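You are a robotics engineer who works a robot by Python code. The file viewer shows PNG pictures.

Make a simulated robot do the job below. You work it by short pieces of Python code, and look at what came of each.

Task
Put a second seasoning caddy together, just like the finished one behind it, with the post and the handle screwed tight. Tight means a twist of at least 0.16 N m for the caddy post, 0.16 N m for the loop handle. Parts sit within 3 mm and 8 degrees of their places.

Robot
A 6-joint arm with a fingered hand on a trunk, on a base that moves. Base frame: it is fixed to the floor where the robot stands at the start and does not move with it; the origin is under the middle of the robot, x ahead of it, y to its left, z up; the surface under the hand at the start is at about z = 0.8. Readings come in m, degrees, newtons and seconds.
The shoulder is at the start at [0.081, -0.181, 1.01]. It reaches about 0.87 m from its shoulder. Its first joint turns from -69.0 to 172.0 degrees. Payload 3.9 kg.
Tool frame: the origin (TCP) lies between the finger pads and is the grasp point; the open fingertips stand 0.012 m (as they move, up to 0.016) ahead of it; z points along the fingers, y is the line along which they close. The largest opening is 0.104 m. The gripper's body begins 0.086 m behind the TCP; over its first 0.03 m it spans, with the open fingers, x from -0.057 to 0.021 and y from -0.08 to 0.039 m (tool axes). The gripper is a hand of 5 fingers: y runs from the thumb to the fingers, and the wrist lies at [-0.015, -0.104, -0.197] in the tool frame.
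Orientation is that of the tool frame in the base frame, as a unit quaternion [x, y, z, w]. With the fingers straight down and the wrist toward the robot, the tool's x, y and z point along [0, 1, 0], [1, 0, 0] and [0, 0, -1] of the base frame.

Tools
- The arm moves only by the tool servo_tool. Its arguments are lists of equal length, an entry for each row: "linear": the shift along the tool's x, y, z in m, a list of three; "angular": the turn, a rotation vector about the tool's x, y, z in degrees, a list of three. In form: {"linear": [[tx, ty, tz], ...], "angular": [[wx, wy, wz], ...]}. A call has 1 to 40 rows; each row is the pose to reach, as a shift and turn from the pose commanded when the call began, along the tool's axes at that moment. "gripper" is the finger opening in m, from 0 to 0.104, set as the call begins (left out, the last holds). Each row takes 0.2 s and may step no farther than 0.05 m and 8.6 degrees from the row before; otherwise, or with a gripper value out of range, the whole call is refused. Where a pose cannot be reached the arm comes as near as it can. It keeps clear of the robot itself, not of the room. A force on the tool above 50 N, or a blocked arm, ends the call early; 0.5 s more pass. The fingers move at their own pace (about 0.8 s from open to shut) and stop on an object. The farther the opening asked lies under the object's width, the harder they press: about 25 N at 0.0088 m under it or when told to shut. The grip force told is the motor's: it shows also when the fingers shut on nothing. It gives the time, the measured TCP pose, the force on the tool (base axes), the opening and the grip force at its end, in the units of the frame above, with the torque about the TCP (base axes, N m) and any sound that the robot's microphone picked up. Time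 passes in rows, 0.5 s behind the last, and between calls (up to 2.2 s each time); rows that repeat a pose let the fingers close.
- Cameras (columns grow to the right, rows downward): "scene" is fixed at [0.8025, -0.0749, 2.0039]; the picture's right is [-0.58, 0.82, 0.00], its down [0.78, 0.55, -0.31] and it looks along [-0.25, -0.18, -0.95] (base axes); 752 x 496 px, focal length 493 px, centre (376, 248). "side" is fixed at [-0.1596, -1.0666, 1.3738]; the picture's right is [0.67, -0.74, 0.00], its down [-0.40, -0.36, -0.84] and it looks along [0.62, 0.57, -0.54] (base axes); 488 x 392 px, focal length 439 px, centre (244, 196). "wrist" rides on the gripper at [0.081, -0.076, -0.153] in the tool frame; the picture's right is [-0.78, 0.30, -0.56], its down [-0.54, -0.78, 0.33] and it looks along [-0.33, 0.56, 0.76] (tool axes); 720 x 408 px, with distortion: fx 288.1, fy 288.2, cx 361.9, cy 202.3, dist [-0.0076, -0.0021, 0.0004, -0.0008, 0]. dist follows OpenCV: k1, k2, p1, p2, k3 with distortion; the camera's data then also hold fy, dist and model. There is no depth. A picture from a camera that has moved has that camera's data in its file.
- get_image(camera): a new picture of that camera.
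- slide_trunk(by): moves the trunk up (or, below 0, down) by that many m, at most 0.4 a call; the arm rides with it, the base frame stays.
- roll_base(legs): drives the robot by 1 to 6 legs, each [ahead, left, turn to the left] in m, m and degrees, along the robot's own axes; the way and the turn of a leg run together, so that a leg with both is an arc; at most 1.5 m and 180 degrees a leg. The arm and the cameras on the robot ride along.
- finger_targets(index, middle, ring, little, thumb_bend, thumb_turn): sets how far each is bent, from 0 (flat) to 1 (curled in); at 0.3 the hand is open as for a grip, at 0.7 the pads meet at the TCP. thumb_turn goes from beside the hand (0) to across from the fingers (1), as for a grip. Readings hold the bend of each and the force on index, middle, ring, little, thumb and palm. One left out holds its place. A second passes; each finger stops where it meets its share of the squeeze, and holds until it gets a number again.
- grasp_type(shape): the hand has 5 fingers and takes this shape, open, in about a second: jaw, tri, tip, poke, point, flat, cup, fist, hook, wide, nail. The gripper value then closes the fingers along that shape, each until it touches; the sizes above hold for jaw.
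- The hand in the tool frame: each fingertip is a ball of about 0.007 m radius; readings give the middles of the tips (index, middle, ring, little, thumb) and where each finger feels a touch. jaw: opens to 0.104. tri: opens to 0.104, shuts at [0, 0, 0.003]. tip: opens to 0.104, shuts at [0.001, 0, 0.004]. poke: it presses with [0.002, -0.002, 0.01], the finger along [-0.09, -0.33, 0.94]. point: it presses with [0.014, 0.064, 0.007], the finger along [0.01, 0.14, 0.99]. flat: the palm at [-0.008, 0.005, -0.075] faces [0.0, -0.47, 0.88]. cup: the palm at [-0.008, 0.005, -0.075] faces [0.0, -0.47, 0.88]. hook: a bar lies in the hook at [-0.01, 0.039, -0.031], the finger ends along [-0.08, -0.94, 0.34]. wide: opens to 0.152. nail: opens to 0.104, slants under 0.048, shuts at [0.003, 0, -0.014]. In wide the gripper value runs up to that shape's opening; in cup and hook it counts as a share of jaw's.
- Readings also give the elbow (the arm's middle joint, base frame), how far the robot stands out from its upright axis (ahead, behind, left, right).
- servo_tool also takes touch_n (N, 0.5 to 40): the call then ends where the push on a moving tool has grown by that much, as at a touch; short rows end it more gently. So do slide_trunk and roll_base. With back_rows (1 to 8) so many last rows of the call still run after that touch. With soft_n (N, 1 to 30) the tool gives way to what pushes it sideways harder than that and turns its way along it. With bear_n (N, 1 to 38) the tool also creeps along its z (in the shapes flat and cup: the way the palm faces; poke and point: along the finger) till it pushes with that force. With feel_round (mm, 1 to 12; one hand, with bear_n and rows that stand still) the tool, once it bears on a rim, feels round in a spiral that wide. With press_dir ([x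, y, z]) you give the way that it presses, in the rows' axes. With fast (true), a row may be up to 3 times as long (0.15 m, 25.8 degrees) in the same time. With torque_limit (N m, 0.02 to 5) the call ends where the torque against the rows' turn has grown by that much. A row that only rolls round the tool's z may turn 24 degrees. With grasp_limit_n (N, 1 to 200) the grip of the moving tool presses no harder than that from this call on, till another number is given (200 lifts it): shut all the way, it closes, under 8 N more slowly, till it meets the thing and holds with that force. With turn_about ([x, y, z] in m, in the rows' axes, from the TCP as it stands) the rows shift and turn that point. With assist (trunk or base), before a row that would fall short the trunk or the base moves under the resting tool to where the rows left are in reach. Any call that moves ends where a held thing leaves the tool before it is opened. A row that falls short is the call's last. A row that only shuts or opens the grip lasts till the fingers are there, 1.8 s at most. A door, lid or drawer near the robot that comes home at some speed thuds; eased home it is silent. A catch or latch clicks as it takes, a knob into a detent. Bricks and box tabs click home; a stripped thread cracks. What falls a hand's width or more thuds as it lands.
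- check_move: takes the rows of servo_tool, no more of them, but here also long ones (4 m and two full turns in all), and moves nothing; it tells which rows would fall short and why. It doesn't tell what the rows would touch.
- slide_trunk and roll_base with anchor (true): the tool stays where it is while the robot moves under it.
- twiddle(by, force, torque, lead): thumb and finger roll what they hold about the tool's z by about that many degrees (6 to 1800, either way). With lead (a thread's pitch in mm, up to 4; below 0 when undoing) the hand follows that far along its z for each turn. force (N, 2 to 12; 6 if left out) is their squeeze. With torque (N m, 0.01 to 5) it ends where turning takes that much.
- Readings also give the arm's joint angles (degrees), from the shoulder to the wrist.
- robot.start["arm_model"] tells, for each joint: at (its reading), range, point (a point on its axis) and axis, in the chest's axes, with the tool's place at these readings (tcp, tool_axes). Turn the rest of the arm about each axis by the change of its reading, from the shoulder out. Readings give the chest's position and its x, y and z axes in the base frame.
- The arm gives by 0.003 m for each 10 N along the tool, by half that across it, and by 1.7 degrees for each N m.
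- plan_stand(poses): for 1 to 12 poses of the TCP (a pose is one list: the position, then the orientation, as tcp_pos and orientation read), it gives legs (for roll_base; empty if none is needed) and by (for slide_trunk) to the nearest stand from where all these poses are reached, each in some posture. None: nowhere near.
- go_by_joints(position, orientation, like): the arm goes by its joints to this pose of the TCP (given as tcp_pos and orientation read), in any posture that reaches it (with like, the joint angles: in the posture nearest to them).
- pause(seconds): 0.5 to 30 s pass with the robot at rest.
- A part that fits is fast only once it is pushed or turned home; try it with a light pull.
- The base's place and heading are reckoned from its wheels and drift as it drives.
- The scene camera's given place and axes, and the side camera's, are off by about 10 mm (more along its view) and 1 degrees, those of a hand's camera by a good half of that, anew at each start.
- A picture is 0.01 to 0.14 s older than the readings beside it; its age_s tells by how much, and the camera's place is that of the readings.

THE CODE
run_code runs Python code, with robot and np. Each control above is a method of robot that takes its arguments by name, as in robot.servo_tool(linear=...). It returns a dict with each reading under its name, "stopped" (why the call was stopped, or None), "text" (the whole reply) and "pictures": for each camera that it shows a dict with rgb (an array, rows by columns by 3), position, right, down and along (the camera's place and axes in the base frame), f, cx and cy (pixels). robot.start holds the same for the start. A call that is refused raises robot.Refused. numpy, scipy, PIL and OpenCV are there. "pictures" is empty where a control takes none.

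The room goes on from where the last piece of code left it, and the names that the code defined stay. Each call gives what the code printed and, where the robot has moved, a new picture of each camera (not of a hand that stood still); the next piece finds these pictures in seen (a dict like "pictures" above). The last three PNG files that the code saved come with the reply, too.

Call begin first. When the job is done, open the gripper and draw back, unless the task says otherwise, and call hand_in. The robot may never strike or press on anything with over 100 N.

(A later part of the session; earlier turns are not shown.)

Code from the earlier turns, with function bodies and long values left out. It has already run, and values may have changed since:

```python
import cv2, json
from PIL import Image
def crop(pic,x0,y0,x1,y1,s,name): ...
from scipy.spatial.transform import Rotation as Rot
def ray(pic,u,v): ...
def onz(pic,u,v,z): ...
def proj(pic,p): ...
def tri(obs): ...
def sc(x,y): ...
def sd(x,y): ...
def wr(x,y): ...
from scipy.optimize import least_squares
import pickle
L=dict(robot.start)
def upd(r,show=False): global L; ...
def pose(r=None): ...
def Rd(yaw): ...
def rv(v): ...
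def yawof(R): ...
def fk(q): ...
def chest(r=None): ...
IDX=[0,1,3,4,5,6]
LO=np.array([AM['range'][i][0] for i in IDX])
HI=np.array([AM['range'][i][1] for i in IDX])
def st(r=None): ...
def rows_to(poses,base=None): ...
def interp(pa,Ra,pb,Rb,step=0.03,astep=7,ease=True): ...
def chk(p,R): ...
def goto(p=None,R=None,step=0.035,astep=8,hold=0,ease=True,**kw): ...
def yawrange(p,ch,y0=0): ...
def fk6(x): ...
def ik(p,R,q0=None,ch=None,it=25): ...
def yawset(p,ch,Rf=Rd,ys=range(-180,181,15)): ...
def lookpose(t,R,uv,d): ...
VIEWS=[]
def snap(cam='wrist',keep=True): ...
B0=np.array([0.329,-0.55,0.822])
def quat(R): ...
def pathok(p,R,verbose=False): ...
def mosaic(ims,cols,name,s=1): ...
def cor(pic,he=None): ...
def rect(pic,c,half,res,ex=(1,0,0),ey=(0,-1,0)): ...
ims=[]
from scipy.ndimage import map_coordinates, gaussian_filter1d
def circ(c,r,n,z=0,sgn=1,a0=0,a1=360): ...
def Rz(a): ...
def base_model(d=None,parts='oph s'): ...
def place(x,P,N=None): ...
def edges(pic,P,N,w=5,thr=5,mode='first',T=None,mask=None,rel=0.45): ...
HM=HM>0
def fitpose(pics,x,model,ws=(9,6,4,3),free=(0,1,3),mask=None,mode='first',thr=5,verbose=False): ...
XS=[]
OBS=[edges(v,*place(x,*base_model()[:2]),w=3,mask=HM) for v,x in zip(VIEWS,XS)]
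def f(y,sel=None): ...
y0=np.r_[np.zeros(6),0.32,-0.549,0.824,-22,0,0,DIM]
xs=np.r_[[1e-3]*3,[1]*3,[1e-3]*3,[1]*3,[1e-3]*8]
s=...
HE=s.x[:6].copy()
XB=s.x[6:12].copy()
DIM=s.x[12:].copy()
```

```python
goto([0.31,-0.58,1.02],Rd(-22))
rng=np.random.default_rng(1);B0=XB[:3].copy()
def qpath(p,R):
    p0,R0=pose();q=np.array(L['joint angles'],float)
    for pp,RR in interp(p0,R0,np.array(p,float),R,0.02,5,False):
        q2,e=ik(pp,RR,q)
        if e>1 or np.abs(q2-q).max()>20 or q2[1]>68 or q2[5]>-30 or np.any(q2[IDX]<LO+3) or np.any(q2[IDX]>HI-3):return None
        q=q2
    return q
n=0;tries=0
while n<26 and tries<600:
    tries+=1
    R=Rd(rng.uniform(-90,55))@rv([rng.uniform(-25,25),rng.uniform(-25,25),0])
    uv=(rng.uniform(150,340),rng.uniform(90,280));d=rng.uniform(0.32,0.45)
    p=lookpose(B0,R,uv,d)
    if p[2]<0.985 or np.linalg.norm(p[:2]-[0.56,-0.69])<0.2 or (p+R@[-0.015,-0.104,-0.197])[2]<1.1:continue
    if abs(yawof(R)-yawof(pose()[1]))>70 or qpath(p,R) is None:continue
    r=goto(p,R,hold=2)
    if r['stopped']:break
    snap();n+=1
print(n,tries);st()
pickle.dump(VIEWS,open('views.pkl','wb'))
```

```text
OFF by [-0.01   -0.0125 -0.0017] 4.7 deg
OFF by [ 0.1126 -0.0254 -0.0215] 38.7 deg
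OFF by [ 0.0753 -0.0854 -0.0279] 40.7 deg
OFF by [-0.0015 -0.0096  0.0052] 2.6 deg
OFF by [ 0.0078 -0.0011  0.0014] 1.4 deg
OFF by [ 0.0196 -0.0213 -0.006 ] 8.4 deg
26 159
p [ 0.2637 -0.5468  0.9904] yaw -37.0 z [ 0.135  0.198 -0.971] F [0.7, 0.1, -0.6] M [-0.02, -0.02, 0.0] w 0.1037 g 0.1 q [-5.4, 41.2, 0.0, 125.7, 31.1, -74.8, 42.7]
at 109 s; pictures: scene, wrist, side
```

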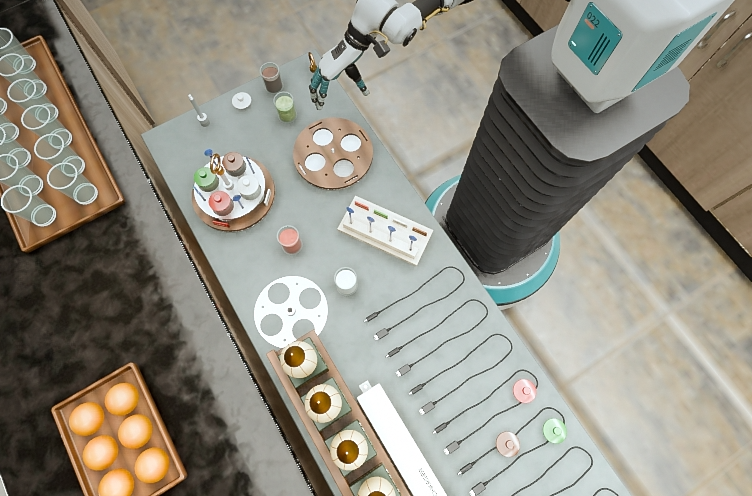

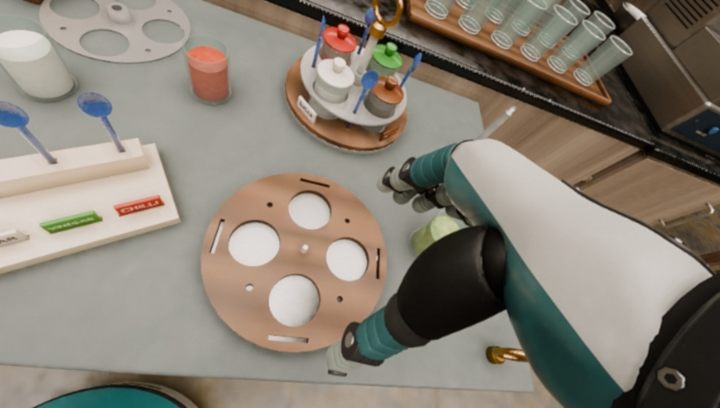

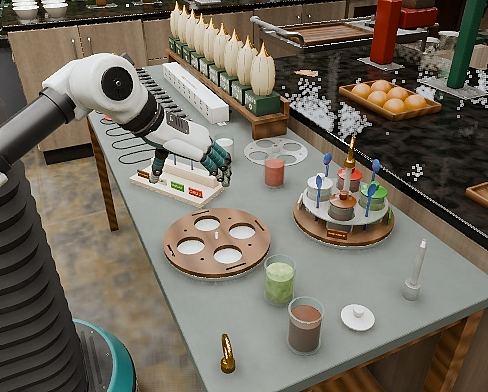

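```python
def cam_T(pic):
    T=np.eye(4);M=np.array([pic['right'],pic['down'],pic['along']]).T;u,_,vt=np.linalg.svd(M);T[:3,:3]=u@vt;T[:3,3]=pic['position'];return T
def x_T(x):
    T=np.eye(4);M=Rz(x[3])
    if len(x)>4:M=cv2.Rodrigues(np.radians([x[4],x[5],0.]))[0]@M
    T[:3,:3]=M;T[:3,3]=x[:3];return T
def he_T(he):
    T=np.eye(4);T[:3,:3]=cv2.Rodrigues(np.radians(he[3:6]))[0];T[:3,3]=he[:3];return T
def tcp_T(pic):
    T=np.eye(4);T[:3,3],T[:3,:3]=pic['tcp'];return T
Ts=[np.linalg.inv(tcp_T(v))@cam_T(v) for v in VIEWS]
NOM=np.eye(4);NOM[:3,3]=np.mean([T[:3,3] for T in Ts],0);NOM[:3,:3]=Rot.from_matrix([T[:3,:3] for T in Ts]).mean().as_matrix()
print(NOM,np.std([T[:3,3] for T in Ts],0))
CB=[];US=[]
for k,v in enumerate(VIEWS):
    c=cor(v);x,m,n=fitpose([c],XB,base_model(),ws=(6,4,3,3),free=range(6),mask=HM)
    if n>330 and m<0.25:CB.append(np.linalg.inv(x_T(x))@cam_T(c));US.append(k)
    else:print('bad',k,m,n)
def g(y,sel,raw=False):
    out=[]
    for k in sel:
        pred=x_T(np.r_[y[6:10],0,0])@CB[k]@np.linalg.inv(NOM@he_T(y[:6]));meas=cam_T(VIEWS[US[k]])@np.linalg.inv(NOM)
        out.append(np.r_[(pred[:3,3]-meas[:3,3])*1000,np.degrees(cv2.Rodrigues(pred[:3,:3]@meas[:3,:3].T)[0].ravel())])
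    out=np.array(out)
    return out if raw else (out/[.5,.5,.5,.1,.1,.1]).ravel()
for sel in (range(0,len(US),2),range(1,len(US),2),range(len(US))):
    s=least_squares(g,np.r_[HE,XB[:4]],args=(sel,),loss='soft_l1',x_scale=[1e-3]*3+[1]*3+[1e-3]*3+[1]);print(s.x[:3]*1000,s.x[3:])
E=g(s.x,sel,True);print(E.std(0),E.mean(0));print(np.sqrt(np.diag(np.linalg.inv(s.jac.T@s.jac)))*np.r_[[1000]*3,1,1,1,1000,1000,1000,1])
print(E.round(2))
```

```text
[[-0.7762 -0.5348 -0.3339  0.0811]
 [ 0.2961 -0.7768  0.5558 -0.0772]
 [-0.5566  0.3325  0.7613 -0.1527]
 [ 0.      0.      0.      1.    ]] [0.0009 0.0009 0.0008]
bad 1 0.1455196885807598 327
[-4.2775 -0.4971  3.8579] [ -0.4797  -0.324    0.9902   0.322   -0.546    0.8179 -22.9012]
[-3.4925 -1.4467  2.5141] [ -0.599   -0.2802   1.1316   0.3218  -0.5463   0.8195 -23.0734]
[-3.6582 -1.0388  2.9753] [ -0.5176  -0.3076   1.0369   0.322   -0.5463   0.819  -22.9545]
[0.7606 0.6583 0.5782 0.0958 0.0994 0.0628] [-0.0068 -0.0119 -0.0583 -0.0007 -0.0098 -0.0024]
[0.3549 0.2743 0.3811 0.0396 0.0262 0.049  0.2321 0.2231 0.4662 0.0598]
[[ 0.35  0.95  0.73 -0.02  0.08  0.  ]
 [-0.61 -0.33  0.28  0.01 -0.08 -0.06]
 [-1.04 -0.71  0.39  0.1  -0.04  0.11]
 [ 0.47  0.39 -0.86  0.02 -0.01  0.08]
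 [-0.04 -0.51  0.16  0.23  0.12  0.05]
 [ 0.85 -0.16 -0.81  0.01  0.13 -0.05]
 [ 0.22  1.44 -0.6  -0.05  0.01 -0.01]
 [ 0.88  1.2   0.26  0.02  0.06  0.05]
 [ 0.27 -0.73 -0.23  0.03 -0.09  0.03]
 [ 1.77 -0.36  0.26  0.09 -0.05 -0.06]
 [-0.73  0.32 -0.55 -0.02  0.17 -0.01]
 [ 1.05 -0.78 -0.62  0.06  0.04  0.02]
 [ 0.12 -1.05 -1.47  0.05 -0.17  0.05]
 [ 0.34  0.83 -0.14  0.01  0.05  0.02]
 [-0.29 -0.06 -0.39  0.01 -0.08 -0.07]
 [-1.09  0.23  0.19  0.05  0.03 -0.04]
 [-0.01  0.15 -0.06  0.08 -0.09 -0.02]
 [-1.39 -0.24  0.32  0.1   0.1  -0.08]
 [-0.55  0.6   0.12 -0.06 -0.17 -0.08]
 [-0.95  0.13 -0.67 -0.12 -0.03  0.05]
 [-0.47  0.07 -1.33 -0.01  0.05  0.03]
 [ 0.22  0.4   0.07 -0.1   0.08 -0.05]
 [-1.22 -1.09  0.48  0.07  0.19  0.08]
 [ 0.09  0.71 -0.64 -0.08  0.02 -0.02]
 [-0.8  -0.7  -1.22 -0.11 -0.02 -0.08]
 [ 0.78  0.59  0.37  0.12 -0.13  0.1 ]
 [ 0.38  0.38  0.31 -0.14 -0.22  0.1 ]
 [ 0.51 -0.63  0.14  0.06  0.02  0.04]
 [-0.52 -0.29 -0.27  0.01 -0.04 -0.03]
 [-0.18 -0.03  0.72 -0.12  0.03 -0.09]
 [-0.07  0.01  0.58 -0.25 -0.23 -0.04]
 [ 1.19  0.71 -0.27  0.02  0.07  0.  ]
 [ 1.36 -1.76  0.99  0.13  0.04  0.12]
 [-0.37 -0.29  0.22 -0.02 -0.09 -0.03]
 [ 0.28 -0.69 -0.37 -0.12  0.03 -0.08]
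 [ 0.95 -0.55  0.06  0.22  0.01 -0.05]
 [-0.16  0.63  0.41 -0.03  0.05 -0.09]
 [-1.61  0.49  0.14  0.02 -0.18 -0.04]
 [ 0.34 -0.29  0.83 -0.13 -0.11  0.08]
 [-0.42  0.34  0.39 -0.1   0.01  0.06]
 [-0.19  0.2  -0.33 -0.04  0.04 -0.1 ]]
at 109 s; pictures: none, as the robot has not moved
```

```python
HE=s.x[:6].copy();XB=s.x[6:10].copy();print(HE,XB,DIM)
goto([0.31,-0.60,0.97],Rd(-22),hold=2)
def truepose(pic,xb=None):
    xb=XB if xb is None else xb
    c=cor(pic);x,m,n=fitpose([c],np.r_[xb[:4],0,0],base_model(),ws=(5,3,3),free=range(6),mask=HM)
    T=x_T(xb)@np.linalg.inv(x_T(x))@cam_T(c)@np.linalg.inv(NOM@he_T(HE));return T
def show(tag):
    r=robot.get_image(camera='wrist');pic=r['pictures']['wrist'];T=truepose(pic);M=cam_T(pic)@np.linalg.inv(NOM)
    print(tag,'L',np.array(L['tcp_pos'])*1000,'img',r.get('tcp_pos'),(M[:3,3]*1000).round(1),'vis',(T[:3,3]*1000).round(2),np.degrees(cv2.Rodrigues(T[:3,:3]@Rd(-22).T)[0].ravel()).round(2),r.get('clock'))
    return r
r=show('a');print(r.keys());show('a');upd(robot.pause(seconds=1));show('pause');
for i in range(2):upd(robot.servo_tool(linear=[[0,0,0]],angular=[[0,0,0]]));show('zero')
for d in ([.001,0,0],[.001,0,0],[-.002,0,0],[0,.001,0],[0,-.001,0],[0,0,.01],[0,0,.01],[0,0,-.02]):
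    upd(robot.servo_tool(linear=[d],angular=[[0,0,0]]));show(str((Rd(-22)@d*1000).round(2)))
```

```text
[-0.0037 -0.001   0.003  -0.5176 -0.3076  1.0369] [  0.322   -0.5463   0.819  -22.9545] [0.1084 0.0279 0.0562 0.0034 0.0711 0.0966 0.0204 0.0023]
a L [ 309.5 -600.1  968.2] img None [ 309.1 -599.8  969.5] vis [ 309.79 -599.81  968.75] [0.03 0.11 0.2 ] None
dict_keys(['stopped', 'text', 'taken', 'pictures'])
a L [ 309.5 -600.1  968.2] img None [ 309.1 -599.8  969.5] vis [ 309.85 -599.77  968.76] [0.02 0.13 0.2 ] None
pause L [ 310.  -599.9  968.1] img None [ 309.6 -599.7  969.4] vis [ 310.35 -599.61  968.65] [0.07 0.06 0.13] None
zero L [ 310.  -599.9  968.1] img None [ 309.6 -599.7  969.4] vis [ 310.39 -599.65  968.64] [0.09 0.09 0.14] None
zero L [ 310.  -599.9  968.1] img None [ 309.6 -599.7  969.4] vis [ 310.31 -599.67  968.61] [0.09 0.06 0.13] None
[0.37 0.93 0.  ] L [ 309.7 -597.8  969.5] img None [ 310.4 -598.5  969.5] vis [ 310.35 -598.47  969.52] [0.07 0.09 0.13] None
[0.37 0.93 0.  ] L [ 309.6 -597.7  969.5] img None [ 310.4 -598.4  969.5] vis [ 310.34 -598.31  969.5 ] [0.04 0.1  0.13] None
[-0.75 -1.85  0.  ] L [ 308.6 -599.2  970. ] img None [ 309.8 -599.1  968.7] vis [ 309.79 -598.83  968.96] [0.07 0.09 0.12] None
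[ 0.93 -0.37  0.  ] L [ 310.5 -599.9  969.1] img None [ 310.  -599.8  969.7] vis [ 310.39 -599.66  969.19] [0.08 0.07 0.14] None
[-0.93  0.37  0.  ] L [ 308.5 -599.9  970.2] img None [ 309.  -600.3  969.4] vis [ 309.42 -599.32  969.62] [0.03 0.07 0.14] None
[  0.   0. -10.] L [ 309.2 -599.4  959.1] img None [ 309.3 -599.5  958.9] vis [ 309.68 -599.24  959.03] [0.13 0.03 0.14] None
[  0.   0. -10.] L [ 309.2 -599.9  948.3] img None [ 309.4 -599.2  950.1] vis [ 309.48 -599.58  948.63] [0.13 0.06 0.16] None
[ 0.  0. 20.] L [ 308.7 -598.5  969.8] img None [ 310.1 -599.2  971.1] vis [ 309.62 -599.07  969.94] [-0.02  0.04  0.12] None
at 116 s; pictures: scene, wrist, side
```

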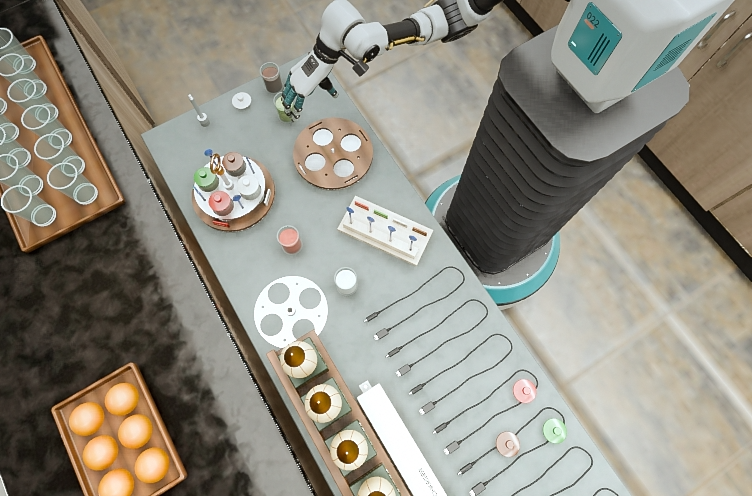

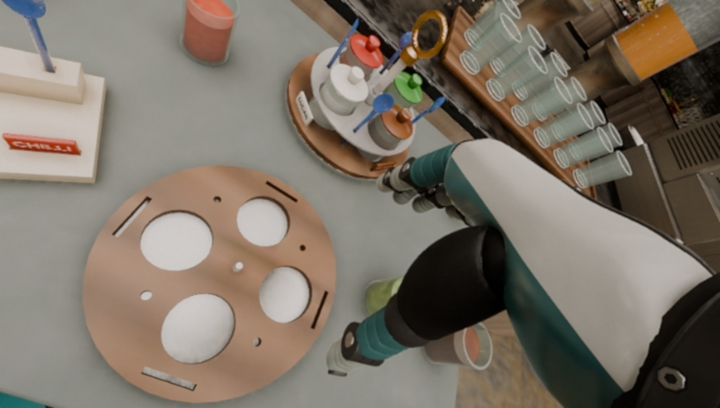

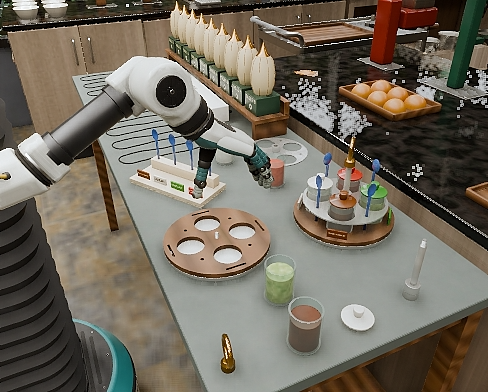

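```python
class Bad(Exception):pass
def goto(p=None,R=None,step=0.035,astep=8,hold=1,ease=True,check=True,**kw):
    p0,R0=pose();p=p0 if p is None else np.array(p,float);R=R0 if R is None else R
    ps=interp(p0,R0,p,R,step,astep,ease)+[(p,R)]*hold
    if check:
        sub=ps if len(ps)<=40 else [ps[int(i)] for i in np.linspace(0,len(ps)-1,40)]
        lin,ang=rows_to(sub);t=robot.check_move(linear=lin,angular=ang)['text']
        if 'would fall short' in t:raise Bad(t.split('\n')[0])
    while ps:
        part,ps=ps[:40],ps[40:]
        lin,ang=rows_to(part)
        r=upd(robot.servo_tool(linear=lin,angular=ang,**kw))
        if r['stopped']:return r
    p1,R1=pose();e=np.linalg.norm(p1-p);ea=np.degrees(Rot.from_matrix(R1.T@R).magnitude())
    if (e>0.004 or ea>1.5) and 'bear_n' not in kw:print('OFF by',p1-p,'%.1f deg'%ea)
    return r
def rel(dp=(0,0,0),dw=(0,0,0),step=0.01,hold=0,**kw):
    """relative move, base axes"""
    R0=pose()[1];dp=R0.T@np.array(dp,float);dw=R0.T@np.array(dw,float)
    n=max(1,int(np.ceil(max(np.linalg.norm(dp)/step,np.linalg.norm(dw)/6))));ts=[(i+1)/n for i in range(n)]+[1]*hold
    return upd(robot.servo_tool(linear=[(dp*t).tolist() for t in ts],angular=[(dw*t).tolist() for t in ts],**kw))
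def setcam(pic,T):
    o=dict(pic);o['position']=T[:3,3].copy();o['right'],o['down'],o['along']=T[:3,:3].T.copy();return o
def shot():
    """wrist picture with calibrated pose (mean of picture's and tool's reading)"""
    pic=snap(keep=False);A=cam_T(pic)@np.linalg.inv(NOM);B=tcp_T(pic)
    T=np.eye(4);T[:3,3]=(A[:3,3]+B[:3,3])/2;T[:3,:3]=Rot.from_matrix([A[:3,:3],B[:3,:3]]).mean().as_matrix()
    o=setcam(pic,T@NOM@he_T(HE));o['T']=T;o['tips']=np.array(L['fingertips']);return o
print(chk([0.33,-0.6,1.0],Rd(-22)))
MC=np.array([0.562,-0.686,0.89]);MV=[]
goto([0.33,-0.60,1.04],Rd(-22))
for y,tl,uv,d in [(-22,-20,(280,170),0.33),(-50,-15,(270,170),0.32),(-75,0,(290,170),0.33),(10,-15,(280,170),0.33),(-22,0,(290,150),0.34)]:
    R=Rd(y)@rv([tl,0,0]);p=lookpose(MC,R,uv,d);print(p,np.linalg.norm(p[:2]-MC[:2]))
```

```text
every row is in reach
fingertips at the last pose, as now bent (base frame): [[0.387, -0.617, 0.997], [0.381, -0.633, 0.996], [0.375, -0.649, 1.0], [0.368, -0.662, 1.019], [0.276, -0.579, 0.998]]
[ 0.4122 -0.6956  0.9745] 0.15007363377563046
[ 0.4307 -0.6443  0.9836] 0.13778701205947852
[ 0.481  -0.6011  1.0119] 0.11738238989766897
[ 0.4478 -0.7721  0.986 ] 0.14301187622056122
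[ 0.4214 -0.7023  1.0102] 0.14157062957351516
at 117 s; pictures: scene, wrist, side
```

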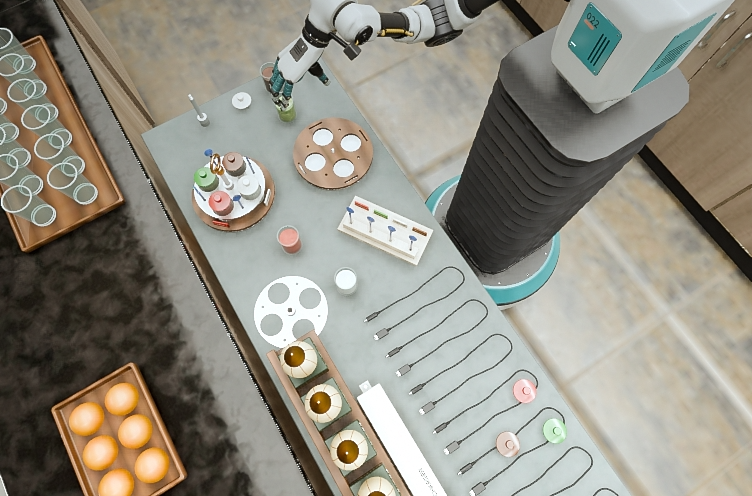

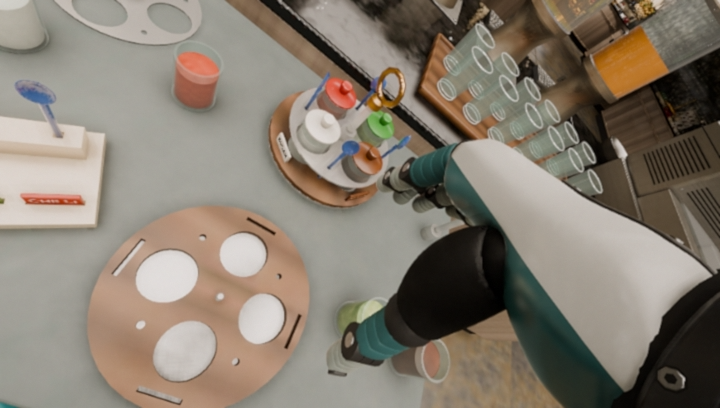

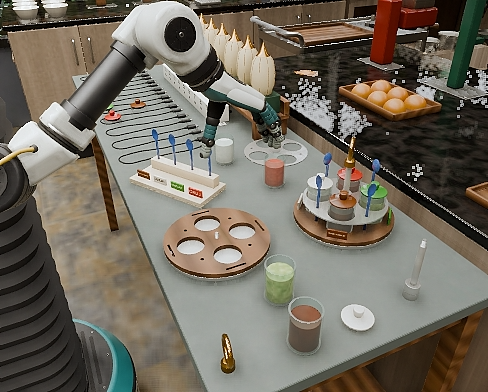

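```python
for y,tl,p in [(-22,-20,[0.405,-0.69,0.985]),(10,-15,[0.43,-0.77,0.995]),(-22,0,[0.42,-0.70,1.03]),(-50,-15,[0.42,-0.63,0.995]),(-75,0,[0.47,-0.58,1.03]),(-22,-25,[0.44,-0.55,1.0])]:
    try:
        goto(p,Rd(y)@rv([tl,0,0]));MV.append(shot())
    except Bad as e:print(y,e)
st()
def around(pic,p,half,s):
    u,v=proj(pic,p)[0];hx,hy=(half,half) if np.isscalar(half) else half
    x0,y0=int(round(u))-hx,int(round(v))-hy
    M=np.array([[s,0,-x0*s],[0,s,-y0*s]],float)
    return cv2.warpAffine(pic['rgb'],M,(2*hx*s,2*hy*s),flags=cv2.INTER_CUBIC),(x0,y0,s)
def facing(pic,c,half,res):
    """upright virtual view through point c, plane vertical and facing the camera"""
    d=np.array(c)-pic['position'];d[2]=0;d/=np.linalg.norm(d);ex=np.array([d[1],-d[0],0])
    return rect(pic,c,half,res,ex,(0,0,-1))
def look(pic,c,half,res):
    d=np.array(c)-pic['position'];d/=np.linalg.norm(d);ex=np.cross(d,[0,0,1]);ex/=np.linalg.norm(ex);ey=np.cross(d,ex)
    return rect(pic,c,half,res,ex,ey)
mosaic([look(v,MC,0.13,0.0005) for v in MV],3,'a.png')
```

```text
10 would fall short: row 5, 6, 7 (row 5: the arm is stretched; short by 0.005 m and 1.0 degrees; the last pose is in reach with the trunk moved by -0.1 m; with assist the robot looks for a place from which the rows are in reach)
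p [ 0.4391 -0.5501  1.0003] yaw -22.2 z [ 0.4   -0.161 -0.902] F [0.1, 0.0, 0.3] M [-0.01, -0.01, -0.01] w 0.1037 g 0.1 q [15.3, 6.1, 0.0, 102.4, 5.4, -54.9, 1.1]
at 126 s; pictures: scene, wrist, side, a.png
```

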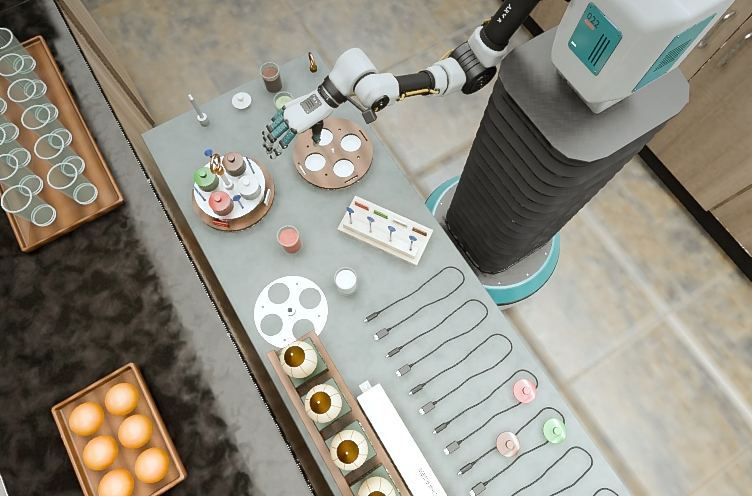

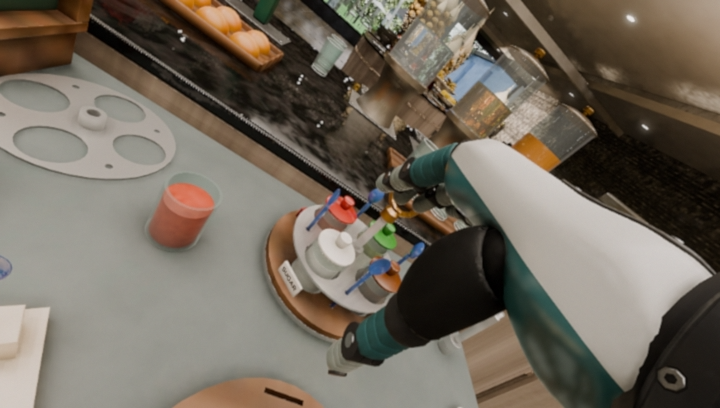

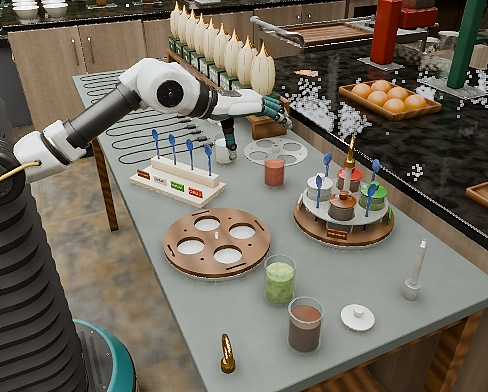

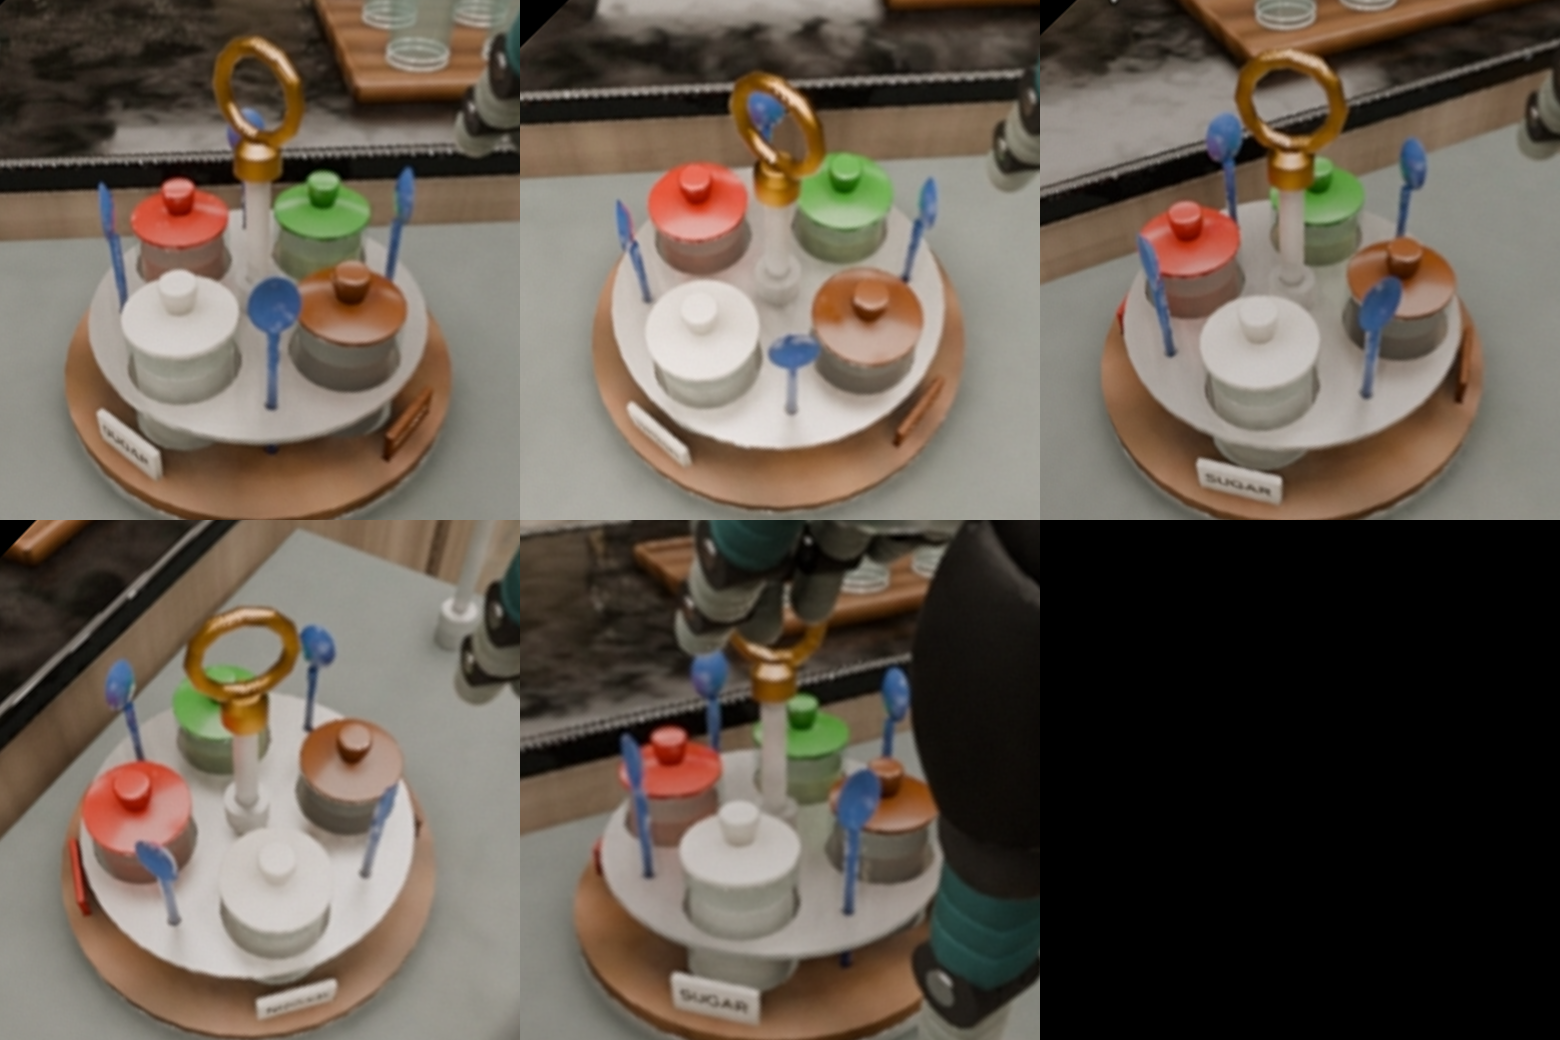

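```python
def lookray(pic,c,half,res,x,y):
    hx,hy=(half,half) if np.isscalar(half) else half
    d=np.array(c)-pic['position'];d/=np.linalg.norm(d);ex=np.cross(d,[0,0,1]);ex/=np.linalg.norm(ex);ey=np.cross(d,ex)
    u,v=proj(pic,np.array(c)+ex*(x*res-hx)+ey*(y*res-hy))[0];return (pic,u,v)
def mtri(pics,c,half,res,cols,pts):
    hx,hy=(half,half) if np.isscalar(half) else half
    w=len(np.arange(-hx,hx,res));h=len(np.arange(-hy,hy,res))
    p,e=tri([lookray(pics[(int(y)//h)*cols+int(x)//w],c,half,res,x%w,y%h) for x,y in pts]);return p,np.round(np.array(e)*1000,1)
T=lambda *a:mtri(MV,MC,0.13,0.0005,3,a)
print('ringc',T((258,93),(777,125),(1292,101),(241,654)))
print('wknob',T((178,283),(698,307),(1258,311),(277,858),(739,814)))
print('bknob',T((351,273),(871,291),(1404,248),(355,737),(885,767)))
print('rknob',T((178,188),(696,177),(1186,212),(133,784),(669,737)))
print('gknob',T((323,181),(845,167),(803,704)))
print('spoon hole',T((271,406),(792,411),(1367,396),(367,876),(848,912)))
print('spoon hole2',T((648,300),(1171,354),(175,922),(648,876)))
print('spoon bowl',T((274,305),(794,352),(1381,306),(385,805),(859,797)))
print('spoon top',T((275,277),(1389,278),(864,768)))
print('label corner TL',T((99,411),(630,403),(1199,460),(258,998),(673,975)))
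print('label corner TR',T((160,455),(689,449),(1281,476),(334,983),(759,990)))
print('label BL',T((100,434),(1198,484),(673,1003)))
```

```text
ringc (array([ 0.5695, -0.6887,  0.9749]), array([0.5, 0.3, 1. , 1. ]))
wknob (array([ 0.5467, -0.637 ,  0.9035]), array([1.2, 0.5, 0.7, 0.8, 1.6]))
bknob (array([ 0.518 , -0.7105,  0.904 ]), array([0.7, 0.7, 0.8, 1. , 1.3]))
rknob (array([ 0.6199, -0.6661,  0.904 ]), array([1.2, 0.4, 0.5, 1. , 1.1]))
gknob (array([ 0.5896, -0.7384,  0.905 ]), array([1.3, 0.6, 1.8]))
spoon hole (array([ 0.5022, -0.6615,  0.8536]), array([1.4, 0.8, 0.2, 1.4, 0.7]))
spoon hole2 (array([ 0.5946, -0.6219,  0.8523]), array([0.2, 0.9, 1. , 0.5]))
spoon bowl (array([ 0.5013, -0.6621,  0.9171]), array([1. , 0.8, 0.5, 1.2, 1.3]))
spoon top (array([ 0.4982, -0.6608,  0.9346]), array([0.9, 0.6, 1.4]))
label corner TL (array([ 0.5487, -0.5929,  0.8387]), array([0.9, 0.3, 0.4, 1.1, 1.4]))
label corner TR (array([ 0.5133, -0.61  ,  0.8371]), array([0.3, 0.5, 1.5, 2.3, 1. ]))
label BL (array([ 0.548 , -0.59  ,  0.8229]), array([0.8, 0.6, 1.1]))
at 126 s; pictures: none, as the robot has not moved
```

```python
RV=[]
for y,tl,p in [(-22,-10,[0.42,-0.48,1.0]),(0,-10,[0.40,-0.44,1.0]),(10,-20,[0.44,-0.42,1.0]),(25,0,[0.46,-0.40,1.0]),(40,-10,[0.42,-0.38,1.0]),(0,-20,[0.56,-0.40,1.0])]:
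    try:
        goto(p,Rd(y)@rv([tl,0,0]));RV.append(shot())
    except Bad as e:print(y,e)
st()
RC=np.array([0.425,-0.305,0.85])
mosaic([look(v,RC,(0.14,0.11),0.0005) for v in RV],3,'a.png')
```

```text
p [ 0.5601 -0.3994  1.0011] yaw 0.4 z [ 0.342  0.004 -0.94 ] F [0.1, 0.4, -0.2] M [0.0, 0.01, 0.0] w 0.1037 g 0.0 q [30.1, -13.1, 0.0, 86.0, 8.1, -62.5, -22.3]
at 135 s; pictures: scene, wrist, side, a.png
```

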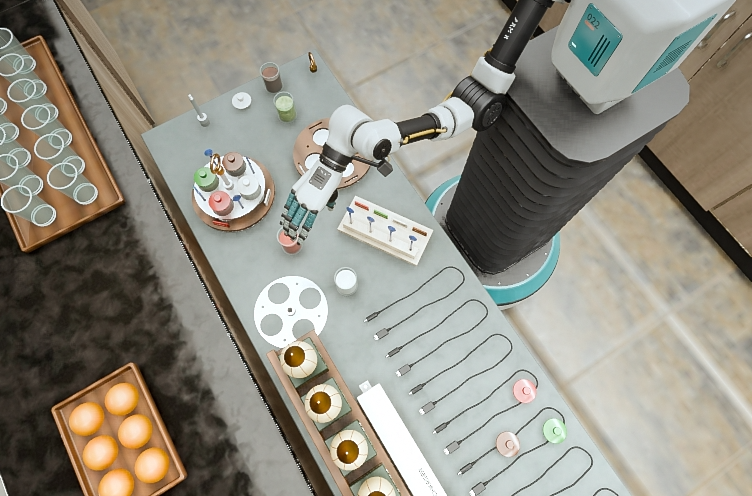

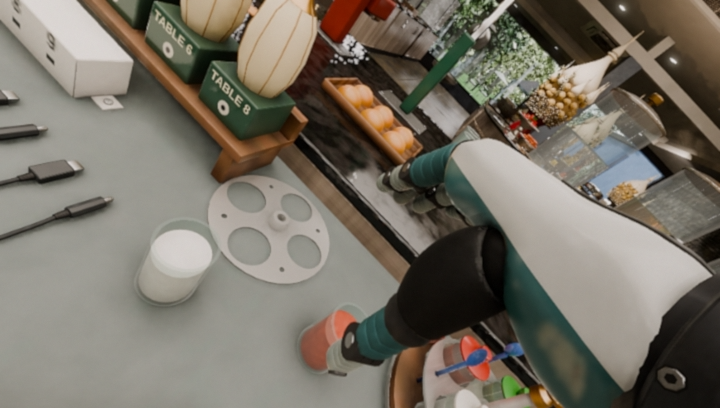

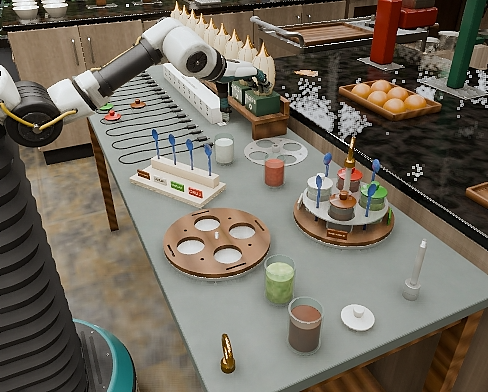

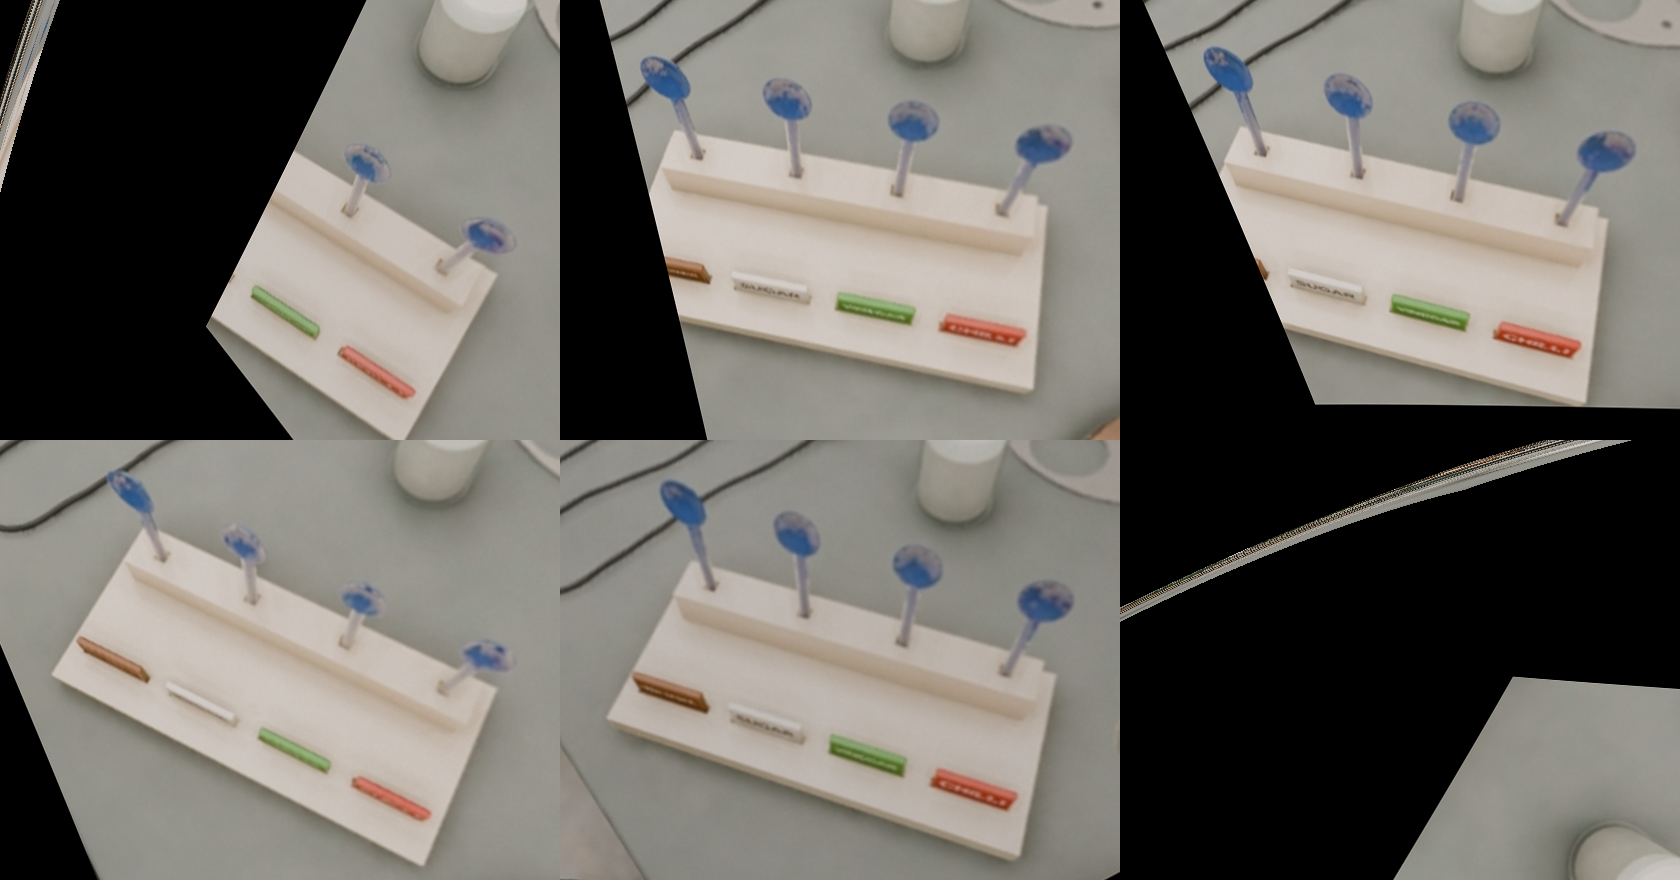

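```python
MCB=np.array([0.569,-0.6885,0.819]);MYAW=np.degrees(np.arctan2(-0.6661+0.7105,0.6199-0.518));print(MYAW,np.degrees(np.arctan2(-0.637+0.7384,0.5467-0.5896)))
def brect(pic,c,yaw,half=0.12,res=0.0005):
    M=Rz(yaw);return rect(pic,c,half,res,M[:,0],-M[:,1])
def enh(im):
    return np.clip((im.astype(float)-[110,70,45])*2.4,0,255).astype(np.uint8)
ims=[enh(brect(cor(VIEWS[6]),XB[:3],XB[3])),enh(brect(cor(VIEWS[8]),XB[:3],XB[3])),enh(brect(MV[1],MCB,23.3)),enh(brect(MV[3],MCB,23.3)),enh(brect(MV[2],MCB,23.3)),enh(brect(MV[0],MCB,23.3))]
mosaic(ims,3,'a.png')
D=robot.start['pictures']['side'];crop(D,155,200,285,290,9,'b.png')
```

```text
23.54378240973277 112.93210043758982
at 135 s; pictures: a.png, b.png
```

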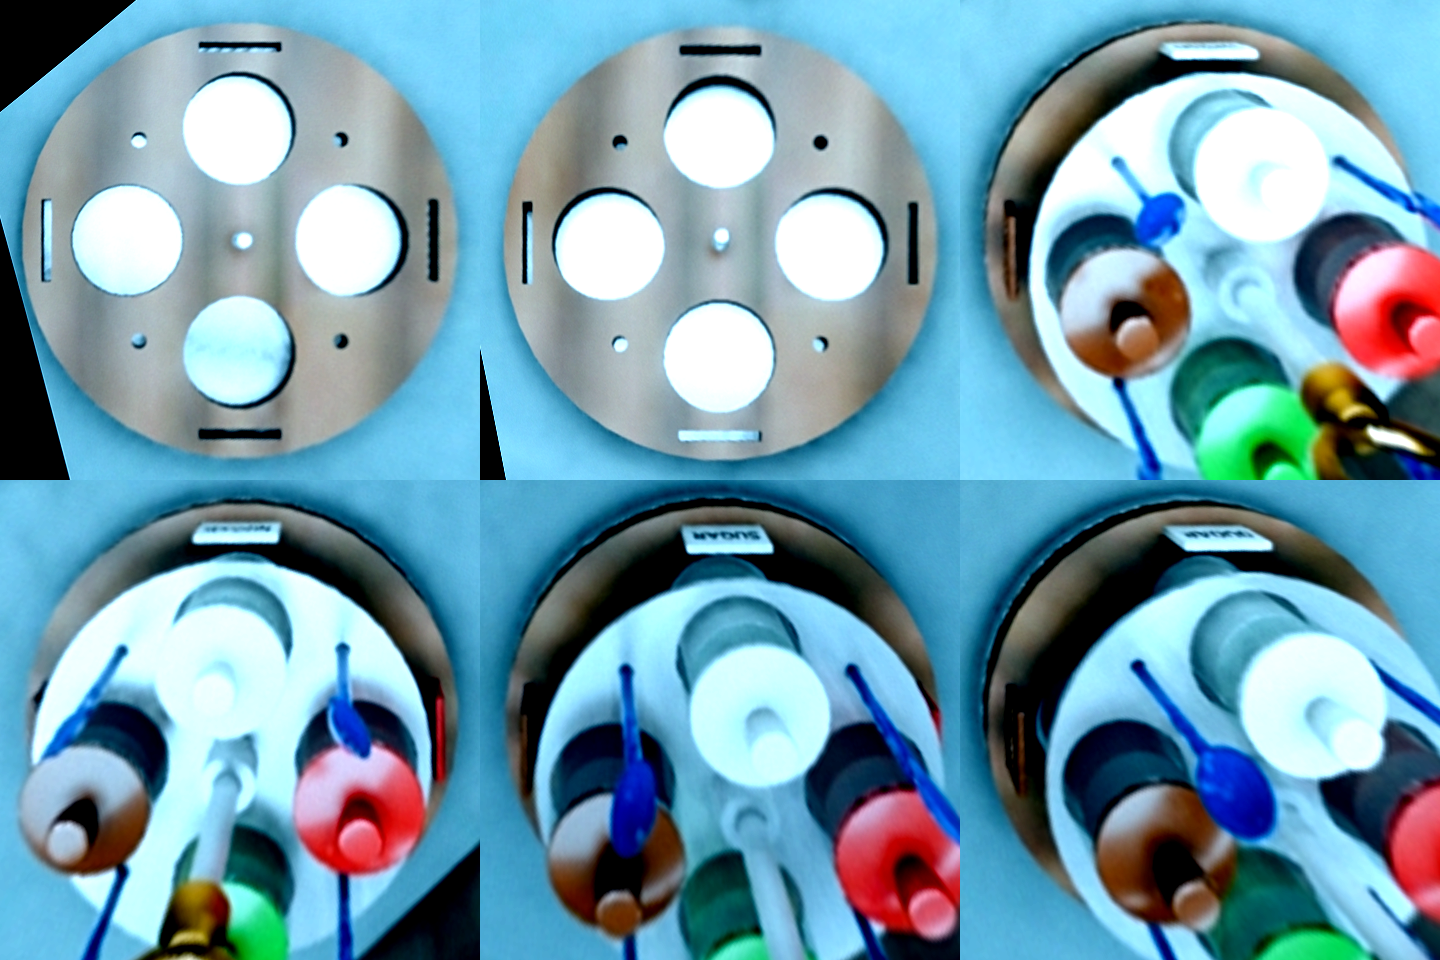

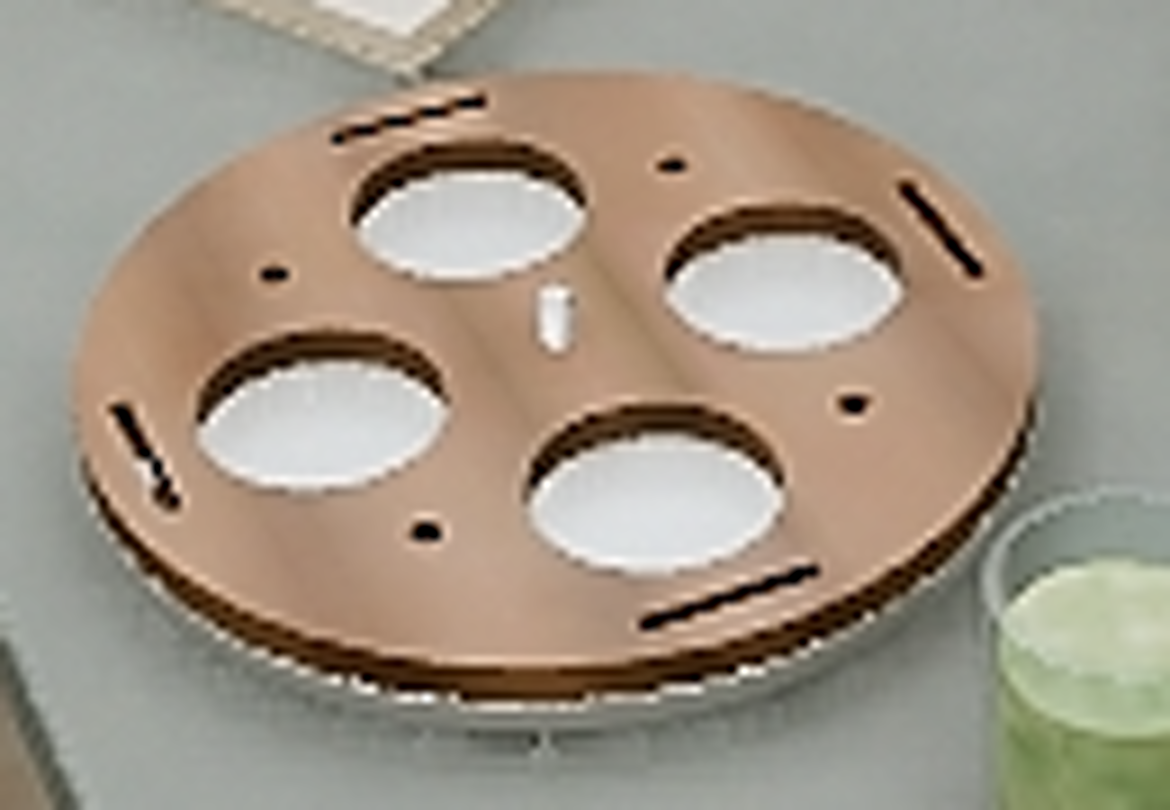

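```python
def ringprof(pic,c,yaw,r):
    a=np.radians(np.arange(0,360,1.)+yaw);o=0
    for rr in r:
        uv=proj(pic,c+np.c_[np.cos(a),np.sin(a),0*a]*rr).astype(np.float32)
        o=o+cv2.remap(pic['rgb'].astype(np.float32),uv[:,0][None],uv[:,1][None],cv2.INTER_LINEAR)[0]
    o=np.log(o.mean(1)+1);return gaussian_filter1d(o,1,mode='wrap')-gaussian_filter1d(o,8,mode='wrap')
A=np.mean([ringprof(cor(VIEWS[i]),XB[:3],XB[3],(.102,.103,.104)) for i in (0,2,3,4,6,7,8,11,12)],0)
Bm=np.mean([ringprof(MV[i],MCB,23.3,(.102,.103,.104)) for i in (1,2,3)],0)
sel=np.r_[35:72,108:165]
for k in range(4):print(k*90,np.corrcoef(np.roll(A,-90*k)[sel],Bm[sel])[0,1])
im=np.full((500,1100,3),255,np.uint8)
for j,(pr,col) in enumerate([(Bm,(255,0,0))]+[(np.roll(A,-90*k),(0,0,0)) for k in range(4)]):
    cv2.polylines(im,[np.c_[np.arange(180)*6,50+j*100-pr[:180]*900].astype(np.int32)],False,col,1)
Image.fromarray(im).save('a.png')
```

```text
0 -0.022290431525568453
90 0.5051287712296714
180 0.22168752413197776
270 0.5736895004600869
at 135 s; pictures: a.png
```

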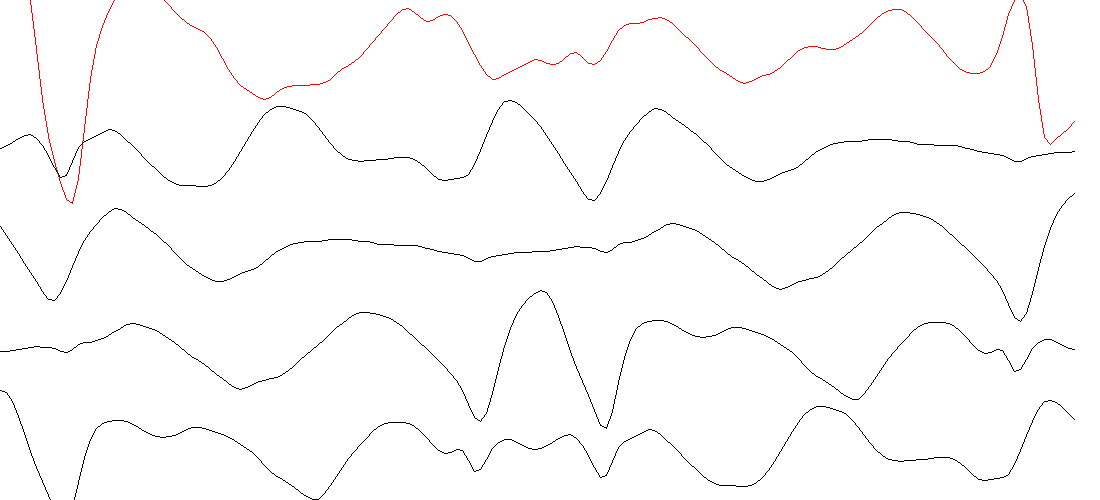

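```python
from scipy.ndimage import gaussian_filter
def grain(pics,c,yaw,occl=None):
    acc=0;wsum=0
    for pc in pics:
        im=brect(pc,c,yaw,0.115,0.0005).astype(float)
        r,g_,b=im[...,0],im[...,1],im[...,2]
        Y,X=np.mgrid[:im.shape[0],:im.shape[1]];rr=np.hypot(X-230,Y-230)*.0005
        m=((r>g_*1.18)&(r<g_*1.75)&(g_>b*1.1)&(r>85)&(rr<0.1055))
        m=cv2.erode(m.astype(np.uint8),np.ones((9,9),np.uint8))>0
        if occl is not None:
            M=Rz(yaw);Pn=c+(X[...,None]-230)*.0005*M[:,0]-(Y[...,None]-230)*.0005*M[:,1]
            for zz,rad in ((0.853,0.094),(0.89,0.088)):
                Q=Pn+(pc['position']-Pn)*((zz-c[2])/(pc['position'][2]-c[2]));m&=np.hypot(Q[...,0]-c[0],Q[...,1]-c[1])>rad
        l=np.log(im.mean(2)+1);ch=np.log((r+1)/(b+1))
        # remove radial trend
        out=[]
        for a in (l,ch):
            k=(rr*1000/2).astype(int);mean=np.bincount(k[m],a[m],k.max()+1)/(np.bincount(k[m],minlength=k.max()+1)+1e-9);a=a-mean[k]
            out.append(a-gaussian_filter(a*m,25)/(gaussian_filter(m*1.,25)+1e-6))
        acc=acc+out[0]*m;wsum=wsum+m
    return acc/np.maximum(wsum,1),wsum>0
G1,M1=grain([cor(VIEWS[i]) for i in (0,2,3,4,6,7,8,11,12)],XB[:3],XB[3])
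G2,M2=grain(MV[:4]+[cor(VIEWS[i]) for i in (0,1,3,4,6,11,14)],MCB,23.3,True)
for k in range(4):
    a=np.rot90(G1,-k);m=np.rot90(M1,-k)&M2;print(k*90,np.corrcoef(a[m],G2[m])[0,1])
mosaic([np.dstack([np.where(m,np.clip(128+gaussian_filter(g_,1.5)*1100,0,255),0).astype(np.uint8)]*3) for g_,m in((G1,M1),(G2,M2))],2,'a.png',1.4)
```

```text
0 0.08955934177210995
90 0.1659537983740017
180 0.06897966459576874
270 0.16425496964980607
at 135 s; pictures: a.png
```

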